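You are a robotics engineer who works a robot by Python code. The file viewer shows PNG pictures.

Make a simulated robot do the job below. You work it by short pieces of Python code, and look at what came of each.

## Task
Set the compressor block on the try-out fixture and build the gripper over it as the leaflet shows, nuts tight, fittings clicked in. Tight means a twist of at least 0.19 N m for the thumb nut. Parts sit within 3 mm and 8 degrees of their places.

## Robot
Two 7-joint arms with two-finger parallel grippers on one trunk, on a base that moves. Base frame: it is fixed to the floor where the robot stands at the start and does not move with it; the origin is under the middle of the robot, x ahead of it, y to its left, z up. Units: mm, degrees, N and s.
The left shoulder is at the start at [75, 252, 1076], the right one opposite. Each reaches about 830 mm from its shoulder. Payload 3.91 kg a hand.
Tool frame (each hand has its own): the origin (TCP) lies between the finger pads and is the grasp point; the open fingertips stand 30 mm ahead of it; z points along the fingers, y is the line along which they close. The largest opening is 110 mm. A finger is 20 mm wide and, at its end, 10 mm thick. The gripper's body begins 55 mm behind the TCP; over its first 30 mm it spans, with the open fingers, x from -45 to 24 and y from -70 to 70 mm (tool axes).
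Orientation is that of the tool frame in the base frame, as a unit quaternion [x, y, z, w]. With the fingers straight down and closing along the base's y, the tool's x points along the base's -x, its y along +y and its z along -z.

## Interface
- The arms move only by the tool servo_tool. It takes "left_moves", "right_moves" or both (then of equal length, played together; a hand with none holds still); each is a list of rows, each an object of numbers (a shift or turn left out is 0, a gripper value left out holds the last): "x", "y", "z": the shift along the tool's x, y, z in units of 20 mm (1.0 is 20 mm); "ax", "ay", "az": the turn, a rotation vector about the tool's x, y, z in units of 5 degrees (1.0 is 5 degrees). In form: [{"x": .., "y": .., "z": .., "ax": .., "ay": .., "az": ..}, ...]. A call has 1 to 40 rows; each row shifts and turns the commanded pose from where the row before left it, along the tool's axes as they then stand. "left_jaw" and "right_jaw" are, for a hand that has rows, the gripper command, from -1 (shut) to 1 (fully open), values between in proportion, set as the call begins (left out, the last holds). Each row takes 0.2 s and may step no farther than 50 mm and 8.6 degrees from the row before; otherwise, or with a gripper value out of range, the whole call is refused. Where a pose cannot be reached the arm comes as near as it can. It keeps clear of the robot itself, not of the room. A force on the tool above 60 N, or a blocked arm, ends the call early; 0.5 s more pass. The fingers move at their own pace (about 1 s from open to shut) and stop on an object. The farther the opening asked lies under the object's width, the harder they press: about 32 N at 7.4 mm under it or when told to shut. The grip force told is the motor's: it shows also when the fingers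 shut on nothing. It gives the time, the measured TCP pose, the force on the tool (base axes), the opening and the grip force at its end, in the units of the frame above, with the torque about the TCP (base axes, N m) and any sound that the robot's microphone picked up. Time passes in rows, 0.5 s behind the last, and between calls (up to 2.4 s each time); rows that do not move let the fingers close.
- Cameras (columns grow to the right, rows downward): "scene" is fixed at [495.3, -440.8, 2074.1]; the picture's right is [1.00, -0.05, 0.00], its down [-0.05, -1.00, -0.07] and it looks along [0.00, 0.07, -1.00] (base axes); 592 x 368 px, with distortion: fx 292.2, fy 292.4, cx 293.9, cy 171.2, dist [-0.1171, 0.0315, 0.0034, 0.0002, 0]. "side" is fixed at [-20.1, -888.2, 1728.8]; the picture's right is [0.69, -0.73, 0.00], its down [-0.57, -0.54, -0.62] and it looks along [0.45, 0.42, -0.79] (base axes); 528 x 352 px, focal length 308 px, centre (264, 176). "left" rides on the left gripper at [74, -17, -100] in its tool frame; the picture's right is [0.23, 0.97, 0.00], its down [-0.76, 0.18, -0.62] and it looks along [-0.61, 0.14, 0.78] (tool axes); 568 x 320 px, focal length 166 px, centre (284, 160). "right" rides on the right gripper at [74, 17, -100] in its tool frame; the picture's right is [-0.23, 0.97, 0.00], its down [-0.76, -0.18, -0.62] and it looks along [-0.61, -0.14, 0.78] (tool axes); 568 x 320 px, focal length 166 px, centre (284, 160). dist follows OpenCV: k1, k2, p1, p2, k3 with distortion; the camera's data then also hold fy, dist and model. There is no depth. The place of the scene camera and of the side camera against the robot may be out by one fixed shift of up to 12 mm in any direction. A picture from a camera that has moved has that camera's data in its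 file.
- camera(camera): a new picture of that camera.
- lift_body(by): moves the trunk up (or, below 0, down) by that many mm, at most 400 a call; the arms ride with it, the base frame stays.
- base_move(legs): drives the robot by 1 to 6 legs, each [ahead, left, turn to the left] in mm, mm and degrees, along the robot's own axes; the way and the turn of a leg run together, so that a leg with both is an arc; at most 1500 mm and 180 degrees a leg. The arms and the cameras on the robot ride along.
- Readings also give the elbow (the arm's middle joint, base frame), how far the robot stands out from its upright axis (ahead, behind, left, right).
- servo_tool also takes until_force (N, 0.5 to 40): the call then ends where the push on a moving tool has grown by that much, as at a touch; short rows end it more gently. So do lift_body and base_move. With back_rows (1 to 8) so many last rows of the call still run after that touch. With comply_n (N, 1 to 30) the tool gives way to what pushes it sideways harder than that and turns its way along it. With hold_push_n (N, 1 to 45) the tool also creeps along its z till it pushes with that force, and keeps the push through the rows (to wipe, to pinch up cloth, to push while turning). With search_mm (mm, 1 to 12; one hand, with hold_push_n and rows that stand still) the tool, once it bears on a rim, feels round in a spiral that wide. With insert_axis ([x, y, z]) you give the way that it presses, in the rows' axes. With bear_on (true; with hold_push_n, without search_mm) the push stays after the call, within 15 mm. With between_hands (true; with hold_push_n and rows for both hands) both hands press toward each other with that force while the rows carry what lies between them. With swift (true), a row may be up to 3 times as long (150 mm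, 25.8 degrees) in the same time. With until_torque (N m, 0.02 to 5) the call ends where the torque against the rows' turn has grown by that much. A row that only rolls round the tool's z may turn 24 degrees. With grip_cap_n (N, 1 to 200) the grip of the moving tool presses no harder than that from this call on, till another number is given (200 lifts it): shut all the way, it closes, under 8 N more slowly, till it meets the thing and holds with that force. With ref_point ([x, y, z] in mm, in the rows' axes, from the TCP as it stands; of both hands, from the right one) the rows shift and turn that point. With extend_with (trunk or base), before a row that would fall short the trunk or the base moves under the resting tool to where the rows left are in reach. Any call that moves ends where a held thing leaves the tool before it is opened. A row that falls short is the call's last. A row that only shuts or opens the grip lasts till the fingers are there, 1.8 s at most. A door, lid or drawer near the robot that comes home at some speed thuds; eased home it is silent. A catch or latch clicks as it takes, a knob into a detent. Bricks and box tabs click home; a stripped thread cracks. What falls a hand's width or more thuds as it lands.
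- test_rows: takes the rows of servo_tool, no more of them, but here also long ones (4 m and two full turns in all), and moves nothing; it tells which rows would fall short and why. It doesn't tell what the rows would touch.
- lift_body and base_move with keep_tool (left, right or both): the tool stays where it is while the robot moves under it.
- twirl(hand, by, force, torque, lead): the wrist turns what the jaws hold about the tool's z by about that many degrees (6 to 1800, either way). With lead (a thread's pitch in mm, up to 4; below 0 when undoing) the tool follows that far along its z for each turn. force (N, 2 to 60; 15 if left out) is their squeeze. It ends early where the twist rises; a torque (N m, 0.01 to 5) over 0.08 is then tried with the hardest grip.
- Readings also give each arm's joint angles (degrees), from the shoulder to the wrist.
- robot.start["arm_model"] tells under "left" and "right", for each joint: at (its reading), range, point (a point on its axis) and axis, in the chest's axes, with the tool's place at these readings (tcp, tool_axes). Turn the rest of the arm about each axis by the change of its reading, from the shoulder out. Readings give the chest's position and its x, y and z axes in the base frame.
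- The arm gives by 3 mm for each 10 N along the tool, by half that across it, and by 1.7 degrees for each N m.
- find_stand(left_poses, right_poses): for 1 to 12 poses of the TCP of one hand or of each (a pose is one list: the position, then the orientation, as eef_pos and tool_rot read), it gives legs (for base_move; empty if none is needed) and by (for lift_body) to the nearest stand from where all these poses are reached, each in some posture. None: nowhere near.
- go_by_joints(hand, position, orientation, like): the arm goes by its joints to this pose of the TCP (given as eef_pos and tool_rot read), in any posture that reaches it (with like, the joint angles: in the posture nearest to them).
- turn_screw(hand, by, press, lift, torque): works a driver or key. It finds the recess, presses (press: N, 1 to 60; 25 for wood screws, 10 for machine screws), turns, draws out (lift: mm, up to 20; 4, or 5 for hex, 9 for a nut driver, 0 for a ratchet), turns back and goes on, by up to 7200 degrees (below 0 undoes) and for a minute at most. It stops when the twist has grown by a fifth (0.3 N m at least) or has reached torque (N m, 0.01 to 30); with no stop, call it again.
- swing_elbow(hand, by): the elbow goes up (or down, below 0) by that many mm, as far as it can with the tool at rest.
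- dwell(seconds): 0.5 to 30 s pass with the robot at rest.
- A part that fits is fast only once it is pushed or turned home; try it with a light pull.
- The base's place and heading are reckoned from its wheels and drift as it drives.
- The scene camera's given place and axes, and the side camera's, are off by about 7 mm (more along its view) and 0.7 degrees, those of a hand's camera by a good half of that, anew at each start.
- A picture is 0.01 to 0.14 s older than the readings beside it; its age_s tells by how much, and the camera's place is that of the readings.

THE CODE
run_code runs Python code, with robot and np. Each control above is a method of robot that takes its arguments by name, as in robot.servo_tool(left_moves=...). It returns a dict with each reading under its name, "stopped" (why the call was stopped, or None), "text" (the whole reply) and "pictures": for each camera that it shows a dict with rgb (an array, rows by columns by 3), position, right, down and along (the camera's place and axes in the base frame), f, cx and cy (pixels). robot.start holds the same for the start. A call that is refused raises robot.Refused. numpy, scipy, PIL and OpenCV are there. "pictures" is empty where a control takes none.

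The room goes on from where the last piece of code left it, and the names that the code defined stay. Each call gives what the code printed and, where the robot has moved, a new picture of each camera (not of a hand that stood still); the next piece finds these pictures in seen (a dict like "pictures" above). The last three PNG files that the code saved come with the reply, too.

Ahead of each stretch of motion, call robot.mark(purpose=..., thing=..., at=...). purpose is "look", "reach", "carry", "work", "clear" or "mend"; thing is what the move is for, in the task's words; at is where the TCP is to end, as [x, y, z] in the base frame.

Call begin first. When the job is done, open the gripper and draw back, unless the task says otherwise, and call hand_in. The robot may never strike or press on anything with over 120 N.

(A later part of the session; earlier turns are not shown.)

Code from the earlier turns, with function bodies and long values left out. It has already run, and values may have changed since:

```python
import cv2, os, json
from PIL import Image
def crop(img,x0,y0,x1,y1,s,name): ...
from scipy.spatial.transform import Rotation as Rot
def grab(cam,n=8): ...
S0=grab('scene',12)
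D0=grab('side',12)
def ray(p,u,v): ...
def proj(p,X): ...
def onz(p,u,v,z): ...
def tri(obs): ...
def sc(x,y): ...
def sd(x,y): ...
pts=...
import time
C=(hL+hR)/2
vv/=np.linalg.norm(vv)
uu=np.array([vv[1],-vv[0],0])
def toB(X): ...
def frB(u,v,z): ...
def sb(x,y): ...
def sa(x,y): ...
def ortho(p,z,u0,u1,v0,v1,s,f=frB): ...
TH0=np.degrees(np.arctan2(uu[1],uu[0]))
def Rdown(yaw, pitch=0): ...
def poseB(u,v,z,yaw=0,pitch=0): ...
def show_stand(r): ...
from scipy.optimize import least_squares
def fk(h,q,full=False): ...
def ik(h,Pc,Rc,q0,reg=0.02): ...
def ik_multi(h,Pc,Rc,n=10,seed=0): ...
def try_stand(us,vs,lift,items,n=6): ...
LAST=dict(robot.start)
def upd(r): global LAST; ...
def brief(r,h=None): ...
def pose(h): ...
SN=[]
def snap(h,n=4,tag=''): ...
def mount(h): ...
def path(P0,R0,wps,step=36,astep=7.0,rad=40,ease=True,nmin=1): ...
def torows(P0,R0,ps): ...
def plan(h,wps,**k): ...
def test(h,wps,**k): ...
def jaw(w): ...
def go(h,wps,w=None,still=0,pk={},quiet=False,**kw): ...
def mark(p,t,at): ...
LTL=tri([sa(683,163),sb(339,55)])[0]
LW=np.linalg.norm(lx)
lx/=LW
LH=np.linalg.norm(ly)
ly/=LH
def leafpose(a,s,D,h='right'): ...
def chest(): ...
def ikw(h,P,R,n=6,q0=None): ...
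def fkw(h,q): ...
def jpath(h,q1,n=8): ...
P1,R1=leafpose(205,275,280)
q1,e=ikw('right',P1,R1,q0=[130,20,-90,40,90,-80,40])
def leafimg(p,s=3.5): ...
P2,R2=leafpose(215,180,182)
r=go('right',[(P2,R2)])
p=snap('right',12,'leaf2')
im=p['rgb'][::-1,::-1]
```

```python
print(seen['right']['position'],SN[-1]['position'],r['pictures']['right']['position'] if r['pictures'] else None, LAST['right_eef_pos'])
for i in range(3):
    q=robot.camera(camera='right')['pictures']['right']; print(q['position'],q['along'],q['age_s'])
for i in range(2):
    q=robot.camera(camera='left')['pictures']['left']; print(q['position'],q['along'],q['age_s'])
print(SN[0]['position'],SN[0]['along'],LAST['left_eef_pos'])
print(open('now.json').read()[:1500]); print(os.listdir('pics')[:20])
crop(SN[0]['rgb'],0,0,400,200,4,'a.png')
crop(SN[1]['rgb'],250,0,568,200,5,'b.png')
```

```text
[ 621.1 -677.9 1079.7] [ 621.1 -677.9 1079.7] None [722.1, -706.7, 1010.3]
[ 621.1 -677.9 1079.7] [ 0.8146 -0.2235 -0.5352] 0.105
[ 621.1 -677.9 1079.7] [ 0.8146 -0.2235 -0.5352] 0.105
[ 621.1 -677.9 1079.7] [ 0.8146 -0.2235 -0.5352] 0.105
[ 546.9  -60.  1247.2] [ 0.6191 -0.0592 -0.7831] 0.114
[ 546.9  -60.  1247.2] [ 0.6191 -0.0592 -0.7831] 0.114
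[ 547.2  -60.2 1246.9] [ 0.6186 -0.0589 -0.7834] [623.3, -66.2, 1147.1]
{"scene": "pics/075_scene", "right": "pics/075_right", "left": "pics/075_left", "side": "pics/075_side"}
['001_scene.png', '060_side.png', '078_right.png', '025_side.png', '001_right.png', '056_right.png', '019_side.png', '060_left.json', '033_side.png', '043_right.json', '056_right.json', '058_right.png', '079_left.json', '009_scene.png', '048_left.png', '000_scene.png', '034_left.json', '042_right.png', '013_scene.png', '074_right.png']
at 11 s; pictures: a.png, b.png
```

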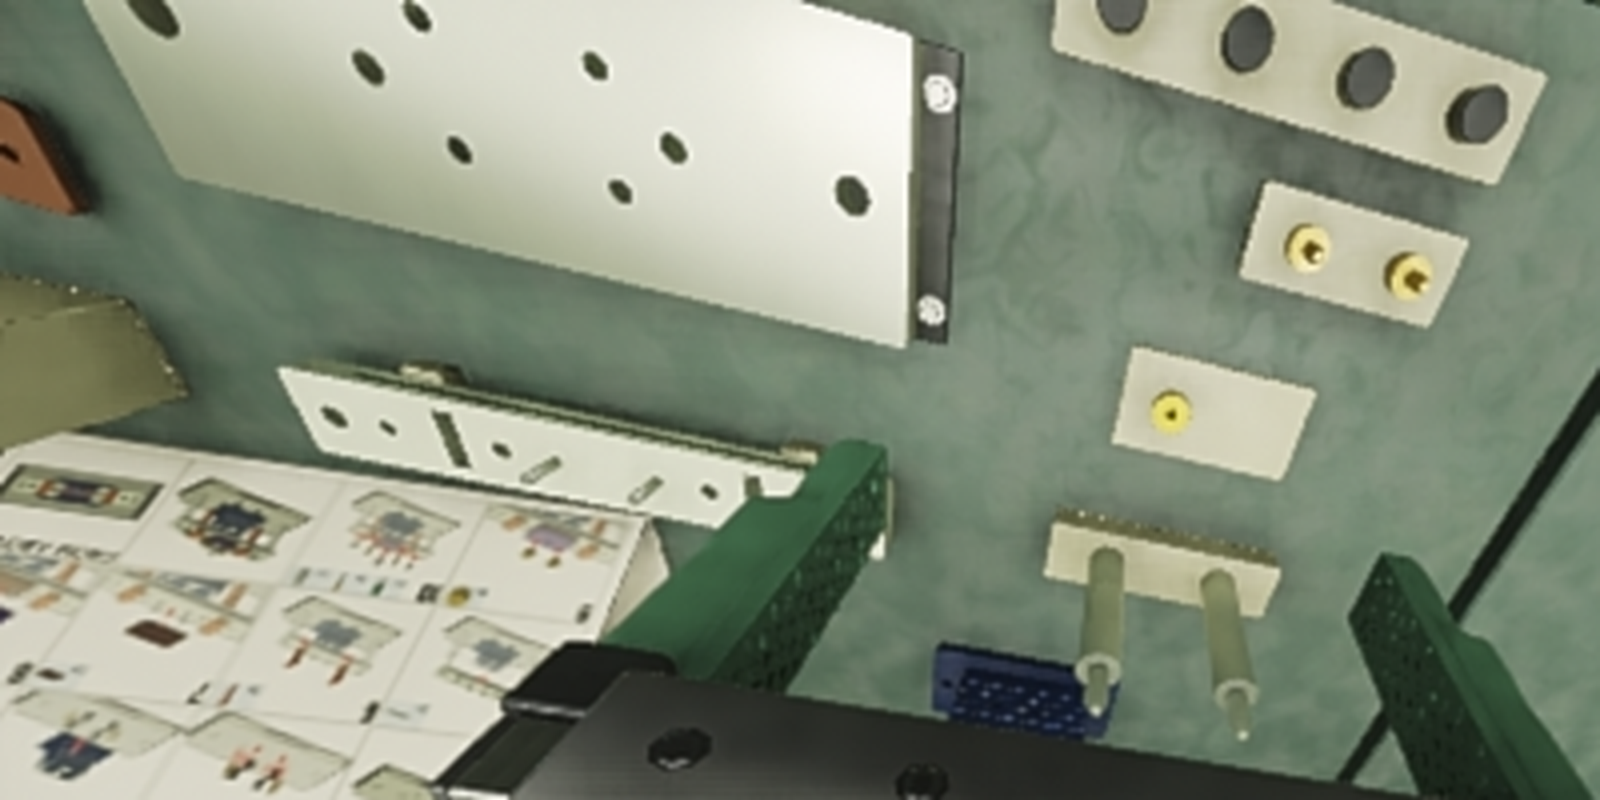

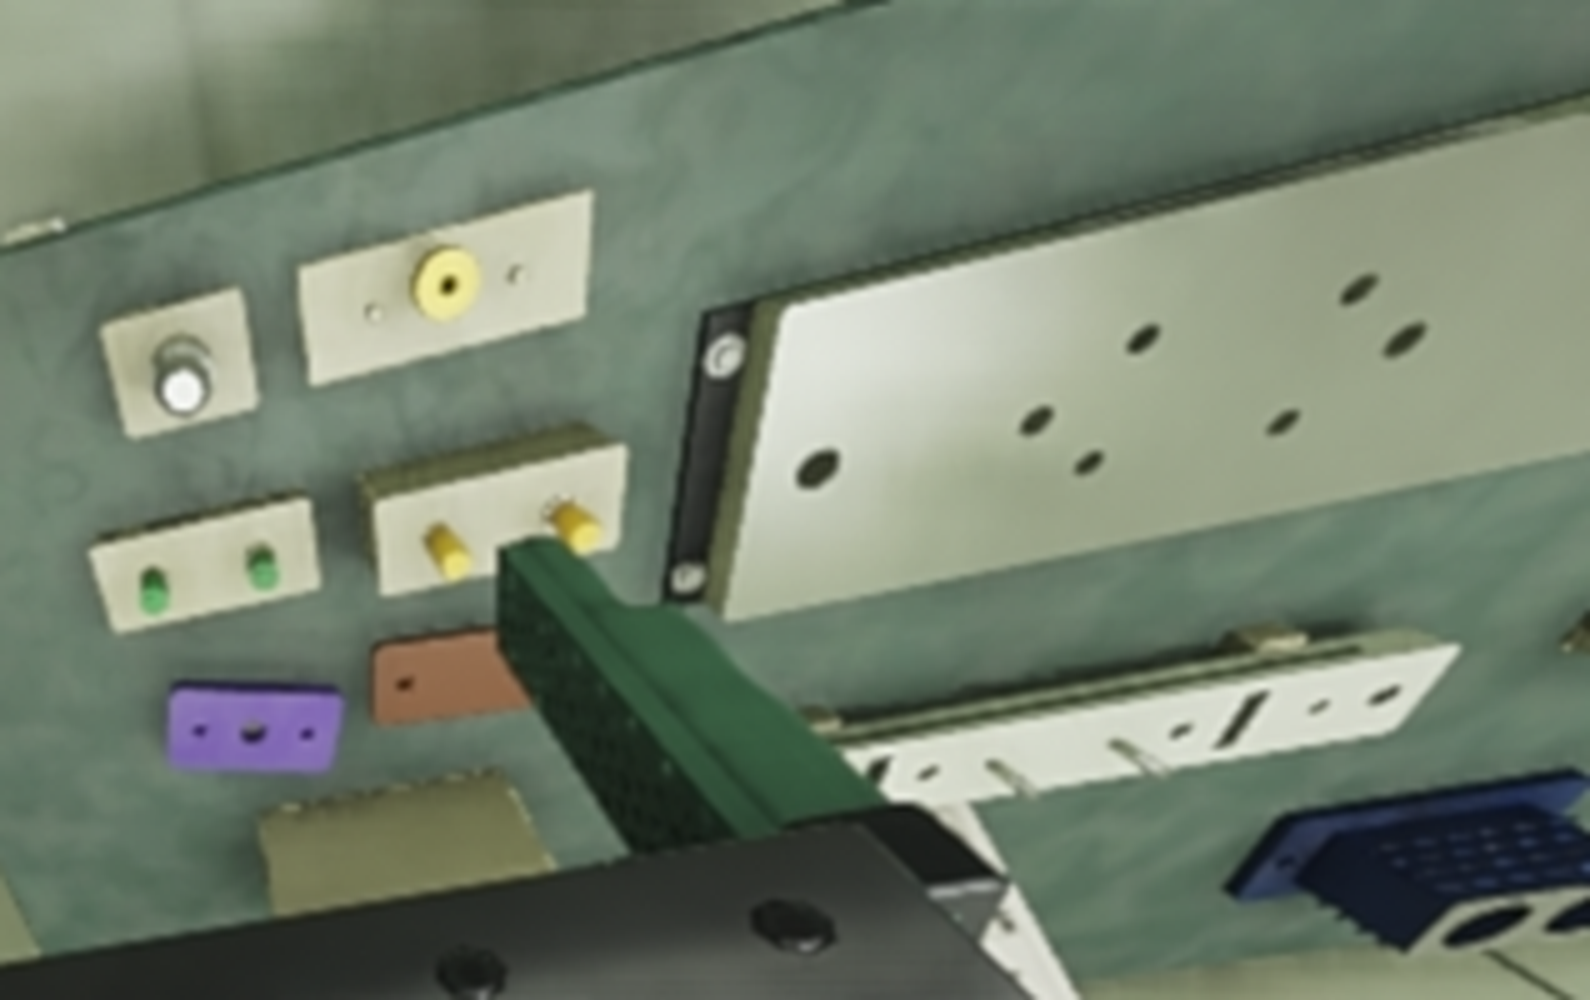

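```python
from scipy import ndimage as ndi
V={}  # views
def addview(name,p,grp,ep):
    V[name]=dict(p=p,grp=grp,ep=ep)
addview('scene',S0,'scene',1); addview('side',D0,'side',1)
addview('L0',robot.start['pictures']['left'],'left',0); addview('R0',robot.start['pictures']['right'],'right',0)
addview('L1',SN[0],'left',1); addview('R1',SN[1],'right',1); addview('R2',SN[2],'right',1); addview('R3',SN[3],'right',1)
MNT={g:np.zeros(6) for g in ['left','right','scene','side']}; DRF={0:np.zeros(3),1:np.zeros(3)}; VN={}
REF=1
def corr(p,m,dr=np.zeros(3),vn=np.zeros(6)):
    Rc=np.array([p['right'],p['down'],p['along']]).T
    U_,_,Vt=np.linalg.svd(Rc); Rc=U_@Vt
    pos=np.array(p['position'])+Rc@m[:3]+vn[:3]; Rc=Rot.from_rotvec(np.radians(vn[3:])).as_matrix()@Rc@Rot.from_rotvec(np.radians(m[3:])).as_matrix()
    a=np.radians(dr[2]); Rz=np.array([[np.cos(a),-np.sin(a),0],[np.sin(a),np.cos(a),0],[0,0,1]])
    pos=Rz@(pos-C)+C+np.array([dr[0],dr[1],0]); Rc=Rz@Rc
    q=dict(p); q['position']=pos; q['right'],q['down'],q['along']=Rc.T; return q
def cam(n): v=V[n]; return corr(v['p'],MNT[v['grp']],DRF[v['ep']] if v['grp'] in('left','right') else np.zeros(3),VN.get(n,np.zeros(6)))
def blob(p,u,v,z,rad,dark=True,it=3,show=None,ch=None):
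    """centroid of a dark disc of radius rad on plane z near pixel u,v; returns pixel"""
    X=onz(p,u,v,z); g=p['rgb'].astype(np.float32); g=g.mean(2) if ch is None else g@np.array(ch,np.float32)
    for i in range(it):
        s=rad/12; k=np.arange(-26,27)*s; A,B=np.meshgrid(k,k)
        px=proj(p,X[None]+A.reshape(-1,1)*uu+B.reshape(-1,1)*vv).reshape(A.shape+(2,))
        im=ndi.map_coordinates(g,[px[...,1],px[...,0]],order=1,mode='nearest'); rr=np.hypot(A,B)
        if not dark: im=-im
        bg=np.median(im[(rr>1.7*rad)&(rr<2.1*rad)]); fg=np.percentile(im[rr<1.2*rad],25)
        w=np.clip((bg-im)/(bg-fg+1e-6)*1.6-0.3,0,1)*(rr<1.75*rad)
        X=X+(w*A).sum()/w.sum()*uu+(w*B).sum()/w.sum()*vv
    return proj(p,X)[0], np.sqrt(w.sum()*s*s/np.pi)
OBS={}; PT={}
def ob(view,name,u,v,sig=0.5): OBS[(view,name)]=(float(u),float(v),sig)
def obh(view,name,u,v,z,rad,sig=0.25,**k):
    px,r_=blob(cam(view),u,v,z,rad,**k); ob(view,name,px[0],px[1],sig); return r_,px-[u,v]
def z2(x,y,x0,y0,s): return x0+(x+.5)/s-.5,y0+(y+.5)/s-.5
RAD=dict(FL=8,FR=8,DL=6,DR=6,MLF=5,MLN=5,MRF=5,MRN=5,BL=6,BR=6,GL=4,GR=4,YL=4,YR=4)
ZZ=lambda n: 850 if n[0] in 'FDM' else 860
for n,k in dict(FR='hR',FL='hL',DL='h1',MLF='h2',MLN='h3',MRF='h4',MRN='h5',DR='h6',BL='beamL',BR='beamR').items():
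    a,b=pts[k]; obh('scene',n,*sc(*a)[1:],ZZ(n),RAD[n]+1,0.3); obh('side',n,*sd(*b)[1:],ZZ(n),RAD[n],0.3)
for n,xy in dict(FL=(852,195),DL=(673,148),MLF=(620,191),MLN=(595,66),MRF=(459,150),DR=(368,67),MRN=(417,16),BR=(335,417),GR=(388,428),YR=(501,450),YL=(709,492)).items():
    print('L1',n,obh('L1',n,*z2(*xy,0,0,4),ZZ(n),RAD[n]))
for n,xy in dict(FR=(817,468),DR=(1036,420),MRF=(1088,462),MRN=(1143,338),MLF=(1283,422),MLN=(1358,290),DL=(1404,340),BL=(1385,696),GL=(1319,707),YL=(1181,731),YR=(928,772)).items():
    print('R1',n,obh('R1',n,*z2(*xy,250,0,5),ZZ(n),RAD[n]))
crop(V['R0']['p']['rgb'],200,100,400,200,7,'a.png'); crop(V['R2']['p']['rgb'],160,0,568,180,3.8,'b.png'); crop(V['L0']['p']['rgb'],0,20,240,250,5,'c.png')
```

```text
L1 FL (np.float32(8.107373), array([-0.01002911,  0.25770235]))
L1 DL (np.float32(5.6460223), array([-0.02557515,  0.09742496]))
L1 MLF (np.float32(4.873532), array([0.07372405, 0.10507772]))
L1 MLN (np.float32(4.783606), array([-0.05656741,  0.02498063]))
L1 MRF (np.float32(4.858733), array([0.0211743 , 0.02663728]))
L1 DR (np.float32(5.719098), array([0.04781157, 0.24894603]))
L1 MRN (np.float32(5.1613717), array([-0.36917007, -0.55900012]))
L1 BR (np.float32(5.915629), array([-0.19410387, -0.045171  ]))
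L1 GR (np.float32(4.1877365), array([-0.10344433, -0.09898118]))
L1 YR (np.float32(4.667885), array([ 0.02441575, -0.00497289]))
L1 YL (np.float32(4.692843), array([ 0.01445376, -0.06991418]))
R1 FR (np.float32(7.8807383), array([0.09078151, 0.24599274]))
R1 DR (np.float32(5.6177187), array([0.0368406 , 0.21233941]))
R1 MRF (np.float32(4.980561), array([0.12518273, 0.24118884]))
R1 MRN (np.float32(4.9514184), array([0.024658  , 0.17765128]))
R1 MLF (np.float32(5.0142155), array([-0.02117412,  0.08535907]))
R1 MLN (np.float32(5.0059123), array([ 0.00721448, -0.12063655]))
R1 DL (np.float32(5.804075), array([ 0.04508569, -0.0215255 ]))
R1 BL (np.float32(5.9278703), array([-0.18094767, -0.12742788]))
R1 GL (np.float32(4.515219), array([-0.07561578, -0.04377824]))
R1 YL (np.float32(4.7234616), array([-0.15949386, -0.06914078]))
R1 YR (np.float32(4.746542), array([-0.03322107,  0.16083535]))
at 11 s; pictures: a.png, b.png, c.png
```

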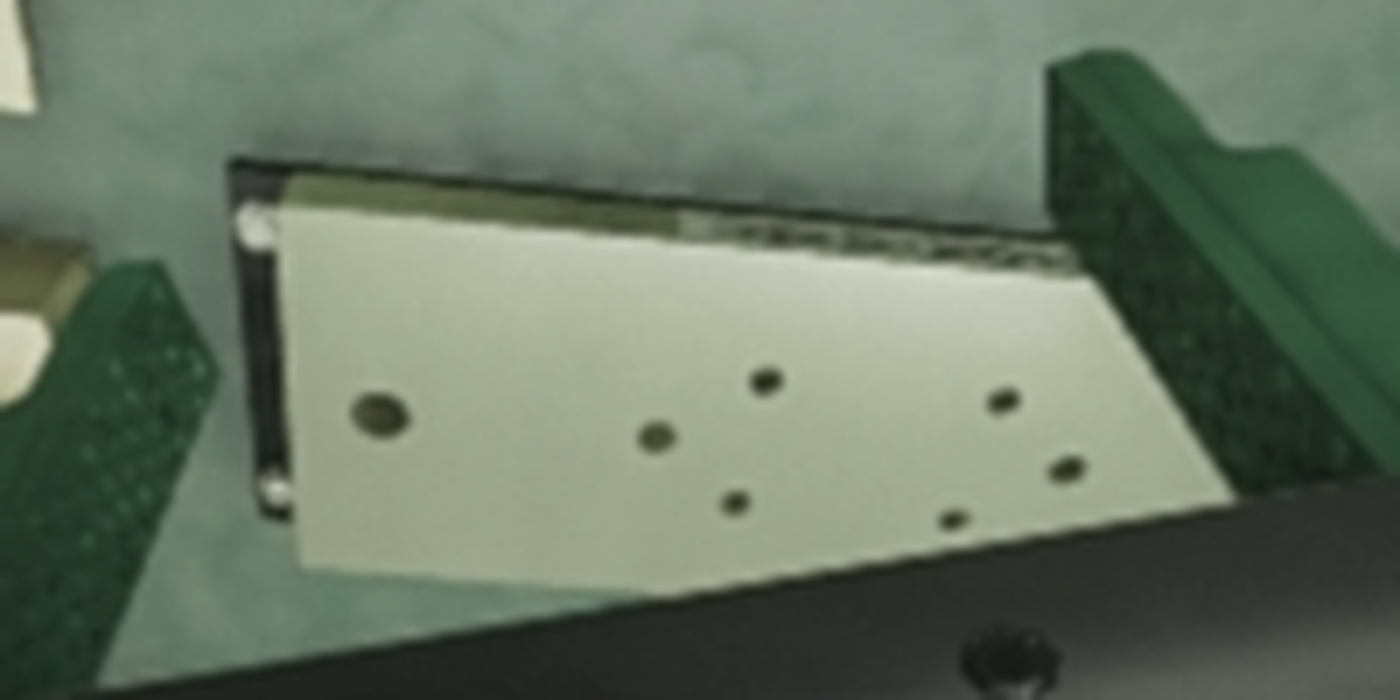

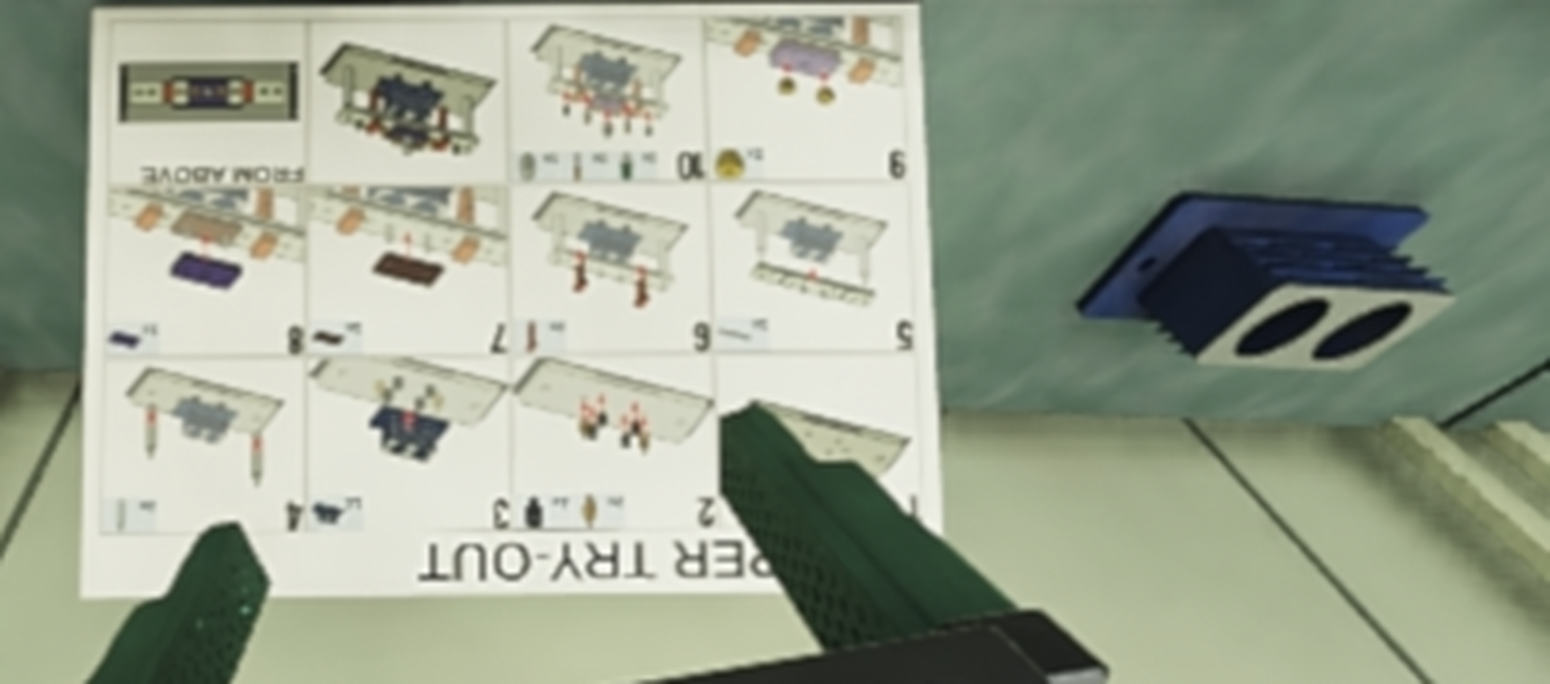

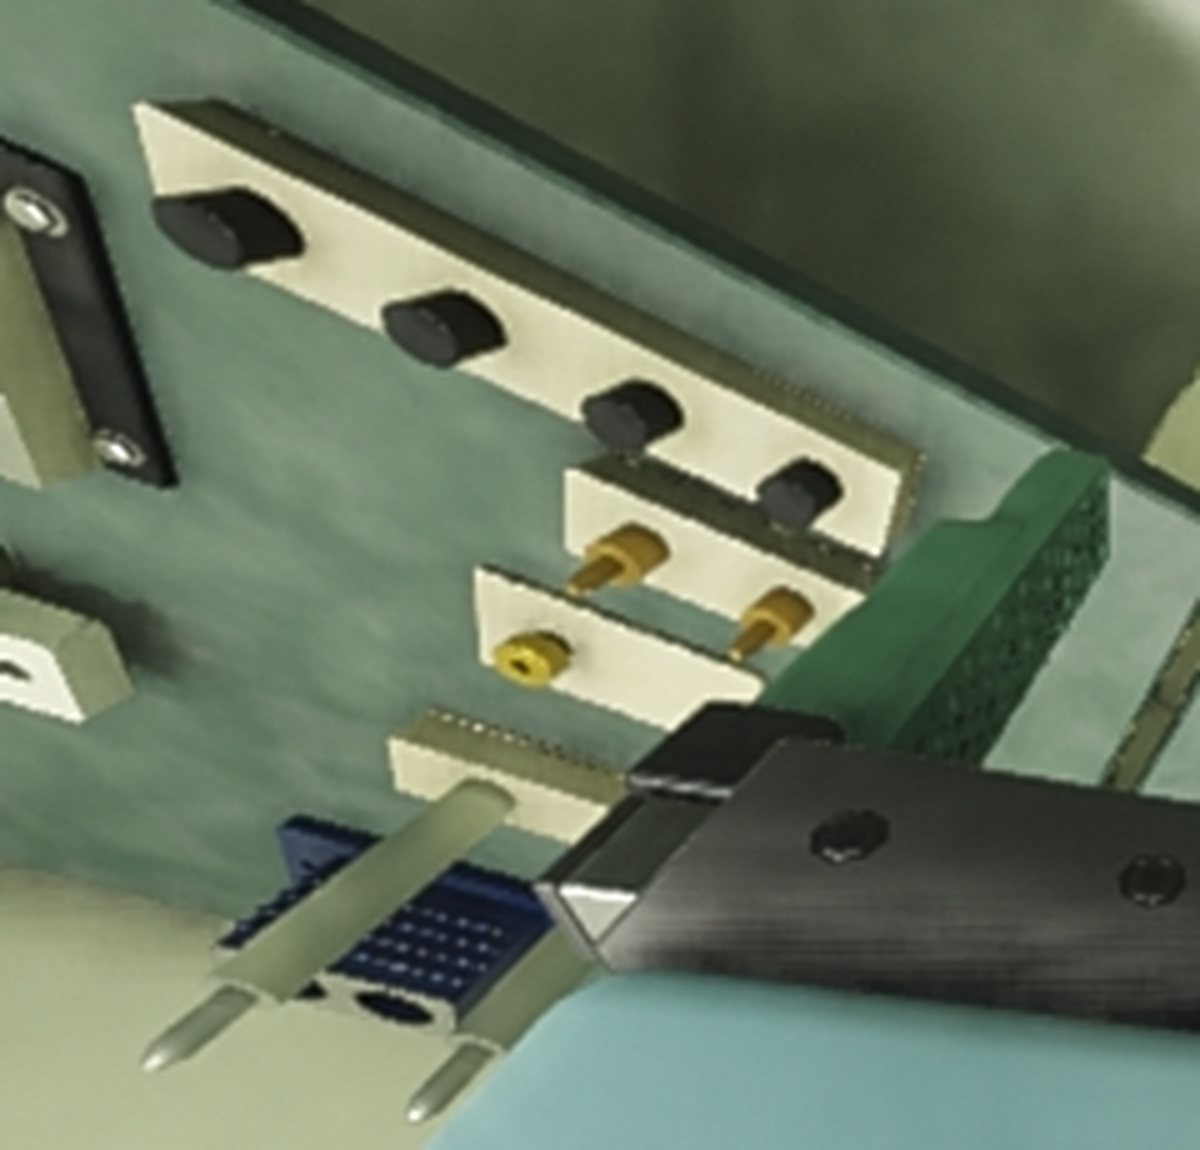

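```python
for n,xy in dict(FR=(380,415),DR=(656,437),MRN=(766,381),MRF=(735,502),MLN=(1003,401),MLF=(954,519),DL=(1067,469)).items(): obh('R0',n,*z2(*xy,200,100,7),850,RAD[n])
def obs_many(view,x0,y0,s,d,sig=0.5):
    for n,xy in d.items(): ob(view,n,*z2(*xy,x0,y0,s),sig)
obs_many('R2',160,0,3.8,dict(lfBR=(93,8),lfBL=(919,4),lfTR=(80,597),g11=(708,182),g12=(510,184),g13=(308,185),g21=(714,353),g22=(511,354),g23=(305,355),cylR=(1281,326),cylL=(1361,330),bkhR=(1149,264)))
# R3 crops were of the picture turned by 180 degrees
def fl(x,y,x0,y0,s): a,b=z2(x,y,x0,y0,s); return 567-a,319-b
for n,xy in dict(g11=(511,709),g12=(1050,704),g21=(494,240),g22=(1042,233)).items(): ob('R3',n,*fl(*xy,110,150,7))
for n,xy in dict(g13=(476,698),g23=(478,225),lfBR=(1052,1179)).items(): ob('R3',n,*fl(*xy,270,150,7))
obs_many('scene',320,190,8,dict(lfTL=(683,163),lfTR=(488,1100),lfBL=(238,82),lfBR=(70,838)))
obs_many('side',310,80,6,dict(lfTL=(339,55),lfTR=(937,519),lfBL=(76,436)))
obs_many('scene',210,40,4,dict(cylL=(757,369),cylR=(745,415),nutL=(494,272),nutR=(145,838),m4=(362,132),m3=(347,182),m2=(331,234),m1=(316,286),p2top=(650,198),p1top=(631,281),purple=(300,999),silver=(121,950)))
obs_many('side',170,50,4,dict(cylL=(541,142),cylR=(568,167),nutL=(298,237),nutR=(445,832),m4=(108,217),m3=(126,250),p2top=(366,47),p1top=(404,90),purple=(752,848),silver=(535,945),bkhR=(578,240)))
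for k in ['p1top','p2top']: del OBS[('scene',k)]
obs_many('L1',0,0,4,dict(lfBL=(650,517),nutL=(1171,414),m4=(1481,118),m3=(1366,80),m2=(1246,40),p1top=(1096,715),p2top=(1242,737),d1top=(1315,258),d2top=(1422,286),
   hmFL=(1497,184),hmNL=(1547,74),hmFR=(1052,47),hdNR=(1268,181),hdFR=(1239,275),hdNL=(1468,240),hdFL=(1428,327),hnNR=(1134,347),hnFR=(1112,442),hnNL=(1316,391),hpNR=(1053,522),hpFR=(1045,573),fxFL=(903,347),fxNL=(912,37),fxFR=(183,176),bmNR=(278,367),bmFR=(321,451)))
obs_many('L0',0,20,5,dict(nutL=(522,665),m4=(786,504),m3=(616,425),m2=(424,336),m1=(197,236),p1top=(146,1068),p2top=(410,1120),d1top=(568,597),d2top=(733,660),
   hmFL=(880,556),hmNL=(898,471),hmNR=(133,103),hmFR=(156,197),hdNR=(565,468),hdFR=(566,549),hnNR=(474,567),hnFR=(480,660),hpNR=(388,738),hpFR=(395,792),fxFL=(40,486),bmFL=(80,722)))
obs_many('R1',250,0,5,dict(nutR=(447,286),silver=(182,392),purple=(253,731),fxNR=(781,304),fxFR=(724,620),bmNL=(1461,645),bmFL=(1395,733),bkhR=(1286,860),cylR=(1485,925)))
obs_many('R0',200,100,7,dict(fxNR=(278,206),fxFR=(299,567)))
LEVEL=[['FL','FR','DL','DR','MLF','MLN','MRF','MRN','fxFL','fxNL','fxFR','fxNR'],['BL','BR','GL','GR','YL','YR','bmNR','bmFR','bmNL','bmFL'],['m1','m2','m3','m4'],['cylL','cylR'],['hmFL','hmNL','hmNR','hmFR'],['hdNR','hdFR','hdNL','hdFL'],['hnNR','hnFR','hnNL'],['d1top','d2top'],['p1top','p2top']]
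EXTRA=[]
def solve(verbose=True,show=None):
    names=sorted({n for (_,n) in OBS}); 
    for n in names:
        if n not in PT:
            o=[(cam(v),*OBS[(v,m)][:2]) for (v,m) in OBS if m==n]
            PT[n]=tri(o)[0] if len(o)>1 else onz(*o[0],850)
    gs=list(MNT); eps=[e for e in DRF if e!=REF]; vs=[v for v in V if V[v]['grp'] in('left','right') and any(k[0]==v for k in OBS)]
    byv={v:[(names.index(n),)+OBS[(w,n)] for (w,n) in OBS if w==v] for v in V}; byv={v:np.array(a) for v,a in byv.items() if a}
    def unpack(x):
        i=0
        for g in gs: MNT[g]=x[i:i+6]; i+=6
        for e in eps: DRF[e]=x[i:i+3]; i+=3
        for v in vs: VN[v]=x[i:i+6]; i+=6
        X=x[i:].reshape(-1,3)
        for k,n in enumerate(names): PT[n]=X[k]
        return X
    def f(x):
        X=unpack(x); res=[]
        for v,a in byv.items():
            res.append(((proj(cam(v),X[a[:,0].astype(int)])-a[:,1:3])/a[:,3:4]).ravel())
        for g in gs: res.append(MNT[g]/(np.array([2.5,2.5,3,.3,.3,.3]) if g in('left','right') else np.array([12,12,14,.6,.6,.6])))
        for e in eps: res.append(DRF[e]/np.array([10,10,1.0]))
        for v in vs: res.append(VN[v]/np.array([.3,.3,.3,.05,.05,.05]))
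        for L_ in LEVEL:
            z=np.array([PT[n][2] for n in L_ if n in names]); 
            if len(z)>1: res.append((z-z.mean())/0.15)
        res.append((X[:,2]-860)/300)
        for e in EXTRA: res.append(np.atleast_1d(e()))
        return np.concatenate(res)
    x0=np.concatenate([MNT[g] for g in gs]+[DRF[e] for e in eps]+[VN.get(v,np.zeros(6)) for v in vs]+[PT[n] for n in names])
    s=least_squares(f,x0,loss='soft_l1',f_scale=2.0,max_nfev=30,x_scale='jac'); X=unpack(s.x.copy())
    cov=np.linalg.inv(s.jac.T@s.jac+1e-9*np.eye(len(x0))); sd_=np.sqrt(np.diag(cov))
    if verbose:
        for i,g in enumerate(gs): print(g,MNT[g].round(2),'+-',sd_[6*i:6*i+6].round(2))
        print('drift',{e:DRF[e].round(2) for e in eps},'cost',round(s.cost,1),'n',len(s.fun)-len(x0))
        for (v,n),(a,b,sg) in OBS.items():
            e=proj(cam(v),PT[n])[0]-[a,b]
            if np.linalg.norm(e)>3*sg: print('  bad',v,n,e.round(2))
        sp=sd_[-3*len(names):].reshape(-1,3)
        for k,n in enumerate(names):
            if show is None or n in show: print(n,toB(PT[n]).round(1),sp[k].round(1))
t0=time.time(); solve(); print(time.time()-t0)
```

```text
left [-1.36  0.27 -1.53  0.08 -0.12 -0.08] +- [2.18 2.06 2.36 0.24 0.19 0.16]
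right [ 0.13  0.58 -0.13 -0.1  -0.    0.21] +- [2.27 2.1  2.35 0.19 0.15 0.14]
scene [ 5.47 -6.77 -3.77  0.3   0.25  0.3 ] +- [8.58 8.18 4.63 0.36 0.39 0.21]
side [-3.59  3.86  2.32 -0.21 -0.2  -0.28] +- [5.06 5.04 4.5  0.24 0.24 0.21]
drift {0: array([0.22, 1.08, 0.09])} cost 1889.0 n 231
  bad side FR [-0.23  1.85]
  bad scene FL [ 0.14 -1.28]
  bad side FL [-0.86 -0.78]
  bad scene DR [ 0.87 -0.39]
  bad scene BL [-2.27  2.11]
  bad side BR [ 0.03 -1.42]
  bad L1 DL [-2.24  0.07]
  bad L1 MLF [-2.25 -0.1 ]
  bad L1 MLN [-2.49 -0.07]
  bad L1 MRF [-2.14 -0.14]
  bad L1 DR [-2.29 -0.12]
  bad L1 MRN [-2.58  0.17]
  bad L1 BR [-7.71  0.11]
  bad L1 GR [ 5.33 -0.49]
  bad L1 YR [-0.31  1.  ]
  bad L1 YL [0.11 0.95]
  bad R1 FR [-2.13 -1.69]
  bad R1 BL [0.06 1.6 ]
  bad R1 GL [-1.15 -2.47]
  bad R1 YL [3.33 0.45]
  bad R1 YR [2.62 0.76]
  bad R0 FR [-2.02 -1.44]
  bad R2 lfBR [-3.71 -0.01]
  bad R2 lfTR [-2.27  0.26]
  bad scene lfTL [-3.11  1.64]
  bad scene lfTR [ 0.04 -2.51]
  bad scene lfBR [2.1  1.84]
  bad side lfTL [ 0.84 -1.58]
  bad scene cylL [-3.08  2.89]
  bad scene cylR [-2.03  1.76]
  bad scene nutR [-1.66  2.97]
  bad scene m1 [ 1.27 -1.14]
  bad scene silver [-1.11  1.03]
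  bad side cylL [0.91 1.48]
  bad side nutR [ 1.05 -1.43]
  bad side silver [ 0.22 -1.65]
  bad L1 m3 [0.58 1.59]
  bad L1 p1top [-1.65 -0.12]
  bad L1 d1top [1.48 1.22]
  bad L1 d2top [1.3 1.2]
  bad L1 hmFL [4.29 0.41]
  bad L1 hmNL [4.78 0.19]
  bad L1 hdNR [2.35 0.78]
  bad L1 hdFR [2.23 0.62]
  bad L1 hdNL [-3.08 -0.79]
  bad L1 hdFL [-2.13 -1.84]
  bad L1 hnNL [-1.65 -4.95]
  bad L1 fxNL [6.16 2.11]
  bad L1 fxFR [-1.63  0.35]
  bad L1 bmNR [ 8.65 -0.95]
  bad L1 bmFR [ 7.66 -1.47]
  bad L0 m4 [ 0.29 -1.73]
  bad L0 m3 [-0.13 -1.58]
  bad L0 m2 [-0.45 -2.63]
  bad L0 hmFL [-2.16  1.38]
  bad L0 hmNL [-2.23  1.56]
  bad L0 hmNR [11.1  -0.27]
  bad L0 hmFR [-1.05  3.96]
  bad L0 bmFL [-4.85  2.86]
  bad R1 purple [-1.93  0.89]
  bad R1 bmNL [-5.03 -4.19]
  bad R1 bmFL [6.86 1.17]
  bad R1 cylR [-0.28  2.71]
  bad R0 fxFR [1.95 0.62]
BL [194.3 170.1 837.2] [5.1 4.2 4.7]
BR [ 202.7 -141.8  837.1] [2.9 2.6 4.7]
DL [  5.4  91.6 813.1] [2.3 2.3 3.2]
DR [  7.1 -50.6 813.5] [2.4 2.1 3.2]
FL [  3.  188.7 814.6] [2.3 2.2 3.3]
FR [   2.7 -148.2  813.9] [2.7 2.5 3.2]
GL [170.6 115.5 846.6] [27.1 19.  18.3]
GR [187.8 -71.6 844.8] [ 5.5 29.3 17.1]
MLF [ 32.4  60.1 813.3] [2.4 2.2 3.2]
MLN [-20.9  59.5 813.2] [2.3 2.2 3.2]
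MRF [ 33.2 -18.6 813.4] [2.4 2.1 3.2]
MRN [-20.5 -19.9 813.4] [2.3 2.1 3.2]
YL [203.2  94.1 828. ] [3.6 4.9 6.9]
YR [204.8 -36.6 828.8] [3.2 5.2 5.7]
bkhR [380.7 269.7 783.8] [5.6 5.  6.3]
bmFL [227.9 211.9 836.1] [5.5 7.3 4.8]
bmFR [ 216.1 -120.6  837.2] [ 4.8 28.4  4.7]
bmNL [144.7 162.3 838. ] [19.  13.6  4.8]
bmNR [ 163.5 -119.3  837.3] [ 4.3 31.3  4.7]
cylL [364.3 330.5 875.2] [5.1 5.3 5. ]
cylR [367.  284.7 875.2] [4.8 4.7 5. ]
d1top [-33.  439.9 853.9] [2.9 3.  3.4]
d2top [-34.6 500.4 853.9] [3.  3.  3.4]
fxFL [ 76.  221.2 813.6] [2.7 3.  3.2]
fxFR [  83.  -168.5  813.5] [2.6 2.5 3.2]
fxNL [-71.  229.8 813.7] [ 3.7 15.4  3.2]
fxNR [ -68.4 -175.1  813.7] [2.4 2.2 3.2]
g11 [313.  -87.3 874.9] [3.9 3.  5.3]
g12 [ 319.3 -183.   876.5] [5.2 2.4 8.8]
g13 [ 333.6 -282.9  863. ] [4.7 4.6 9.6]
g21 [358.1 -81.  944.2] [3.8 2.7 3.4]
g22 [ 363.5 -179.2  946.3] [4.1 2.4 3.9]
g23 [ 373.2 -278.1  944.3] [3.8 3.3 4. ]
hdFL [-16.2 519.5 816.3] [4.4 5.3 3.7]
hdFR [-12.5 411.9 816.3] [2.8 3.2 3.7]
hdNL [-59.9 517.8 816.5] [3.1 7.2 3.7]
hdNR [-58.6 412.  816.4] [2.6 3.2 3.7]
hmFL [-88.4 531.8 825. ] [2.8 4.5 4.7]
hmFR [-85.8 286.  812. ] [2.6 2.8 4. ]
hmNL [-133.9  530.4  825. ] [2.7 4.5 4.7]
hmNR [-156.2  331.7  838.7] [ 7.3 29.4  8.5]
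hnFR [110.3 361.3 795.2] [3.1 3.1 3.8]
hnNL [ 32.4 473.8 795. ] [14.9  4.6  3.8]
hnNR [ 45.2 361.3 795.1] [2.8 3.  3.8]
hpFR [216.7 333.1 816.3] [4.  3.9 4.5]
hpNR [173.5 331.5 813.3] [3.6 3.6 4.3]
lfBL [262.1  19.5 788.3] [2.8 2.4 4.5]
lfBR [ 315.4 -438.7  704.2] [ 3.5 15.8 25.1]
lfTL [ 398.1   15.6 1066. ] [9.8 4.3 9.3]
lfTR [ 441.4 -387.8 1045.8] [3.9 3.6 3.5]
m1 [-100.6  316.6  830.4] [2.6 3.1 3.3]
m2 [-107.2  377.   828. ] [2.5 2.7 3.2]
m3 [-106.4  438.1  829.3] [2.7 2.8 3.2]
m4 [-107.2  498.9  829.3] [2.7 2.9 3.2]
nutL [ 79.2 390.9 809.7] [2.9 2.7 3.6]
nutR [-112.6 -320.7  848.7] [ 3.9  3.2 12.4]
p1top [205.2 371.9 971.3] [3.1 2.8 3. ]
p2top [202.4 461.4 971.3] [3.4 2.9 3. ]
purple [  89.3 -428.8  826.3] [4.1 3.2 6.4]
silver [-102.3 -425.7  865.8] [3.  2.8 8.5]
12.37791633605957
at 11 s; pictures: none, as the robot has not moved
```

```python
def solve(verbose=True,show=None,its=6):
    names=sorted({n for (_,n) in OBS}); ix={n:i for i,n in enumerate(names)}
    for n in names:
        if n not in PT:
            o=[(cam(v),*OBS[(v,m)][:2]) for (v,m) in OBS if m==n]
            PT[n]=tri(o)[0] if len(o)>1 else onz(*o[0],830)
    gs=list(MNT); eps=[e for e in DRF if e!=REF]; vs=[v for v in V if V[v]['grp'] in('left','right') and any(k[0]==v for k in OBS)]
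    byv={v:[(ix[n],)+OBS[(w,n)] for (w,n) in OBS if w==v] for v in V}; byv={v:np.array(a) for v,a in byv.items() if a}
    og={g:6*i for i,g in enumerate(gs)}; o=6*len(gs); oe={e:o+3*i for i,e in enumerate(eps)}; o+=3*len(eps); ov={v:o+6*i for i,v in enumerate(vs)}; op=o+6*len(vs)
    x=np.concatenate([MNT[g] for g in gs]+[DRF[e] for e in eps]+[VN.get(v,np.zeros(6)) for v in vs]+[PT[n] for n in names]).astype(float); N=len(x)
    def unpack(x):
        for g in gs: MNT[g]=x[og[g]:og[g]+6]
        for e in eps: DRF[e]=x[oe[e]:oe[e]+3]
        for v in vs: VN[v]=x[ov[v]:ov[v]+6]
        X=x[op:].reshape(-1,3)
        for k,n in enumerate(names): PT[n]=X[k]
        return X
    def other():
        res=[]
        for g in gs: res.append(MNT[g]/(np.array([2.5,2.5,3,.3,.3,.3]) if g in('left','right') else np.array([12,12,14,.6,.6,.6])))
        for e in eps: res.append(DRF[e]/np.array([10,10,1.0]))
        for v in vs: res.append(VN[v]/np.array([.3,.3,.3,.05,.05,.05]))
        for L_ in LEVEL:
            z=np.array([PT[n][2] for n in L_ if n in ix])
            if len(z)>1: res.append((z-z.mean())/0.1)
        res.append((x[op+2::3]-840)/300)
        for e in EXTRA: res.append(np.atleast_1d(e()))
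        return np.concatenate(res)
    X=unpack(x); r0=other(); Jo=np.zeros((len(r0),N))
    for j in range(N):
        x[j]+=1e-3; Jo[:,j]=(other()-r0)/1e-3; x[j]-=1e-3
    for it in range(its):
        r0=other(); H=Jo.T@Jo; gr=Jo.T@r0; cost=r0@r0; m=len(r0)
        for v,a in byv.items():
            id_=a[:,0].astype(int); c=cam(v); p0=proj(c,X[id_]); e=(p0-a[:,1:3])/a[:,3:4]; J=np.zeros((len(a),2,N))
            cols=list(range(og[V[v]['grp']],og[V[v]['grp']]+6))
            if v in ov:
                cols+=list(range(ov[v],ov[v]+6))
                if V[v]['ep'] in oe: cols+=list(range(oe[V[v]['ep']],oe[V[v]['ep']]+3))
            for j in cols:
                x[j]+=1e-4; J[:,:,j]=(proj(cam(v),X[id_])-p0)/1e-4; x[j]-=1e-4
            for k in range(3):
                d=(proj(c,X[id_]+np.eye(3)[k]*1e-3)-p0)/1e-3
                for i in range(len(a)): J[i,:,op+3*id_[i]+k]=d[i]
            w=np.ones(len(a)) if it<1 and its>4 else 1/np.sqrt(np.sqrt(1+(e**2).sum(1)/4))
            J=(J/a[:,3][:,None,None]*w[:,None,None]).reshape(-1,N); e=(e*w[:,None]).ravel(); H+=J.T@J; gr+=J.T@e; cost+=e@e; m+=len(e)
        x-=np.linalg.solve(H+1e-8*np.eye(N),gr)
    sd_=np.sqrt(np.diag(np.linalg.inv(H+1e-8*np.eye(N)))); X=unpack(x.copy())
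    if verbose:
        for g in gs: print(g,MNT[g].round(2),'+-',sd_[og[g]:og[g]+6].round(2))
        print('drift',{e:DRF[e].round(2) for e in eps},'chi2',round(cost,1),'dof',m-N)
        for (v,n),(a,b,sg) in OBS.items():
            e=proj(cam(v),PT[n])[0]-[a,b]
            if np.linalg.norm(e)>3*sg: print('  bad',v,n,e.round(2))
        sp=sd_[op:].reshape(-1,3)
        for k,n in enumerate(names):
            if show is None or n in show: print(n,toB(PT[n]).round(1),sp[k].round(1))
t0=time.time(); solve(its=10); print(time.time()-t0)
```

```text
left [ 0.1   1.01 -1.63 -0.02 -0.3   0.02] +- [1.9  1.84 2.11 0.19 0.14 0.13]
right [ 0.39  0.16  1.43 -0.11  0.1   0.43] +- [2.2  1.97 2.19 0.15 0.12 0.11]
scene [ 2.29 -3.59  4.78  0.69  0.6  -0.41] +- [7.24 6.5  3.25 0.29 0.33 0.15]
side [ 4.26  4.88  0.85 -0.15 -0.65 -0.46] +- [4.33 4.28 3.58 0.19 0.2  0.17]
drift {0: array([0.12, 8.98, 0.92])} chi2 93.6 dof 231
  bad L1 hmFR [-1.28 -2.48]
  bad L0 hmFR [0.06 4.18]
BL [203.8 192.4 820.8] [2.5 2.  2.9]
BR [ 208.5 -136.   820.8] [2.5 2.1 2.9]
DL [  6.2  97.7 808.3] [2.1 1.8 2.7]
DR [  8.1 -45.7 808.3] [2.1 1.8 2.8]
FL [  4.9 190.3 808.3] [2.1 1.9 2.8]
FR [   9.3 -138.3  808.3] [2.2 1.9 2.7]
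GL [204.1 161.2 820.8] [2.7 2.1 2.9]
GR [ 208.3 -105.2  820.8] [2.5 2.2 2.9]
MLF [ 33.6  66.1 808.3] [2.1 1.8 2.8]
MLN [-20.2  65.5 808.3] [2.1 1.8 2.7]
MRF [ 34.4 -13.4 808.3] [2.1 1.8 2.8]
MRN [-19.7 -14.4 808.3] [2.1 1.8 2.7]
YL [205.5  93.9 820.8] [2.4 1.9 2.9]
YR [206.7 -37.3 820.8] [2.4 2.  2.9]
bkhR [380.3 270.  785.9] [4.7 4.  4.9]
bmFL [232.4 213.4 820.8] [2.8 2.2 2.9]
bmFR [ 237.5 -156.   820.8] [2.8 2.9 2.9]
bmNL [176.  211.2 820.8] [3.2 2.4 2.9]
bmNR [ 181.1 -154.7  820.8] [2.6 2.7 2.9]
cylL [376.2 362.  859.5] [3.2 2.9 3.4]
cylR [377.  308.7 859.5] [3.2 2.8 3.4]
d1top [-31.6 441.9 847.4] [2.3 2.3 2.8]
d2top [-33.2 503.8 847.4] [2.4 2.4 2.8]
fxFL [ 78.6 220.9 808.3] [2.4 2.2 2.8]
fxFR [  84.2 -166.1  808.3] [2.4 2.1 2.8]
fxNL [-69.7 220.3 808.3] [2.1 2.1 2.8]
fxNR [ -66.  -169.5  808.3] [2.3 2.  2.8]
g11 [317.  -82.3 868.8] [3.7 2.9 5.1]
g12 [ 325.5 -179.7  865.9] [4.9 2.3 8.4]
g13 [ 332.8 -280.1  865.5] [4.3 4.2 8.7]
g21 [361.5 -77.7 941.6] [3.6 2.6 3.2]
g22 [ 367.  -177.3  943.3] [3.9 2.3 3.7]
g23 [ 374.  -276.7  943.5] [3.7 3.2 3.9]
hdFL [-10.6 534.8 804.6] [2.6 2.8 2.9]
hdFR [ -9.5 412.1 804.6] [2.3 2.3 2.9]
hdNL [-58.3 533.7 804.6] [2.5 2.7 2.9]
hdNR [-56.7 411.7 804.6] [2.2 2.3 2.9]
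hmFL [-86.  535.  803.1] [2.4 2.5 2.9]
hmFR [-85.8 284.2 803.1] [2.3 2.4 2.9]
hmNL [-133.6  533.   803.1] [2.3 2.5 2.9]
hmNR [-127.9  285.9  803.1] [2.2 2.7 2.9]
hnFR [116.3 361.7 785.6] [2.7 2.4 3.1]
hnNL [ 47.1 489.5 785.6] [2.8 2.7 3.1]
hnNR [ 49.2 361.4 785.6] [2.5 2.3 3.1]
hpFR [224.8 334.2 808.6] [3.4 2.9 3.6]
hpNR [180.  332.5 805.9] [3.1 2.7 3.5]
lfBL [264.5  24.9 784.8] [2.5 2.  3.5]
lfBR [ 297.6 -398.1  771.9] [2.7 4.6 7.4]
lfTL [ 416.    35.5 1041.7] [3.8 2.6 4.2]
lfTR [ 446.9 -384.7 1040.9] [2.9 3.1 2.8]
m1 [-104.   316.   823.5] [2.2 2.3 2.7]
m2 [-106.6  379.2  823.5] [2.1 2.2 2.7]
m3 [-107.1  440.8  823.5] [2.2 2.3 2.7]
m4 [-107.6  502.8  823.5] [2.2 2.4 2.7]
nutL [ 79.5 395.3 806.2] [2.5 2.3 3.1]
nutR [-104.7 -308.2  805.5] [2.6 2.3 5.1]
p1top [204.3 377.4 971.3] [2.7 2.2 2.6]
p2top [202.  467.4 971.3] [2.8 2.3 2.6]
purple [ 103.9 -423.7  799.6] [3.2 2.7 4.7]
silver [ -93.8 -423.1  831.1] [2.6 2.4 5.2]
0.3585066795349121
at 11 s; pictures: none, as the robot has not moved
```

```python
for k in [('L1','hmFR'),('L0','hmFR')]: del OBS[k]
def reframe():
    global C,uu,vv,TH0
    C=np.mean([PT[n] for n in ['FL','FR','DL','DR','MLF','MLN','MRF','MRN']],0); d=PT['FL']-PT['FR']+0.3*(PT['DL']-PT['DR']); d[2]=0; vv=d/np.linalg.norm(d); uu=np.array([vv[1],-vv[0],0]); TH0=np.degrees(np.arctan2(uu[1],uu[0]))
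reframe(); solve(show=[]); print(C,TH0)
NOM={'left':np.array([74,-17,-100.]),'right':np.array([74,17,-100.])}
def nomR(h):
    s=-1 if h=='left' else 1
    z=-NOM[h]*[1,1,1]; 
    Rs=[ (p['R'].as_matrix().T@np.array([p['right'],p['down'],p['along']]).T) for p in SN if p['hand']==h]
    return Rot.from_matrix(Rs).mean().as_matrix()
# exact nominal mount rotation from symmetry
a_=np.array([-0.6065,0.1415,0.7824]); a_/=np.linalg.norm(a_); r_=np.array([a_[1],-a_[0],0]); r_/=np.linalg.norm(r_)
RM={'left':np.array([r_,np.cross(a_,r_),a_]).T}; a2=a_*[1,-1,1]; r2=np.array([a2[1],-a2[0],0]); r2/=np.linalg.norm(r2); RM['right']=np.array([r2,np.cross(a2,r2),a2]).T
print(RM['left'].T.round(4),nomR('left').T.round(4),nomR('right').T.round(4),sep='\n')
def toolcam(h,rgb=None):
    m=MNT[h]; Rc=RM[h]@Rot.from_rotvec(np.radians(m[3:])).as_matrix()
    return dict(position=NOM[h]+RM[h]@m[:3],right=Rc[:,0],down=Rc[:,1],along=Rc[:,2],f=166.0,cx=284.0,cy=160.0,rgb=rgb)
def overlay(p,lines,box,s,name,col=(255,0,0)):
    x0,y0,x1,y1=box; im=np.array(Image.fromarray(p['rgb'][y0:y1,x0:x1]).resize((int((x1-x0)*s),int((y1-y0)*s)),Image.BICUBIC))
    for L_ in lines:
        px=(proj(p,L_)-[x0,y0]+.5)*s-.5
        if len(px)==1: cv2.drawMarker(im,tuple(px[0].round().astype(int)),col,cv2.MARKER_CROSS,9,1)
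        else: cv2.polylines(im,[(px*16).round().astype(np.int32)],False,col,1,cv2.LINE_AA,4)
    if name: Image.fromarray(im).save(name)
    return im
def fingers(w):
    L_=[]
    for s in(-1,1):
        a=s*w/2;b=s*(w/2+10)
        L_+=[[(10,a,30),(-10,a,30),(-10,a,-20)],[(10,a,-20),(10,a,30),(10,b,30),(10,b,10)]]
    return L_
def gam(rgb,g=0.6): return (255*(rgb/255.)**g).astype(np.uint8)
overlay(toolcam('left',gam(SN[0]['rgb'])),fingers(110.2),(140,95,410,205),6,'a.png'); overlay(toolcam('right',gam(SN[3]['rgb'])),fingers(110.2),(160,95,430,205),6,'b.png')
```

```text
left [ 0.28  0.85 -1.53 -0.08 -0.33  0.04] +- [1.9  1.84 2.11 0.19 0.14 0.13]
right [ 0.21  0.36  1.52 -0.12  0.1   0.43] +- [2.2  1.98 2.2  0.15 0.12 0.11]
scene [ 2.31 -4.1   4.68  0.67  0.61 -0.4 ] +- [7.25 6.5  3.25 0.29 0.33 0.15]
side [ 4.06  5.02  0.73 -0.14 -0.62 -0.47] +- [4.34 4.29 3.58 0.19 0.2  0.17]
drift {0: array([-0.48,  9.42,  0.9 ])} chi2 65.6 dof 228
[ 513.75382801 -378.17632817  808.27621133] -18.78673414186487
[[ 0.2272  0.9738  0.    ]
 [-0.7619  0.1778 -0.6228]
 [-0.6065  0.1415  0.7824]]
[[ 2.288e-01  9.735e-01  2.000e-04]
 [-7.626e-01  1.794e-01 -6.215e-01]
 [-6.050e-01  1.420e-01  7.834e-01]]
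[[-2.266e-01  9.740e-01  1.000e-04]
 [-7.617e-01 -1.772e-01 -6.233e-01]
 [-6.070e-01 -1.413e-01  7.820e-01]]
at 11 s; pictures: a.png, b.png
```

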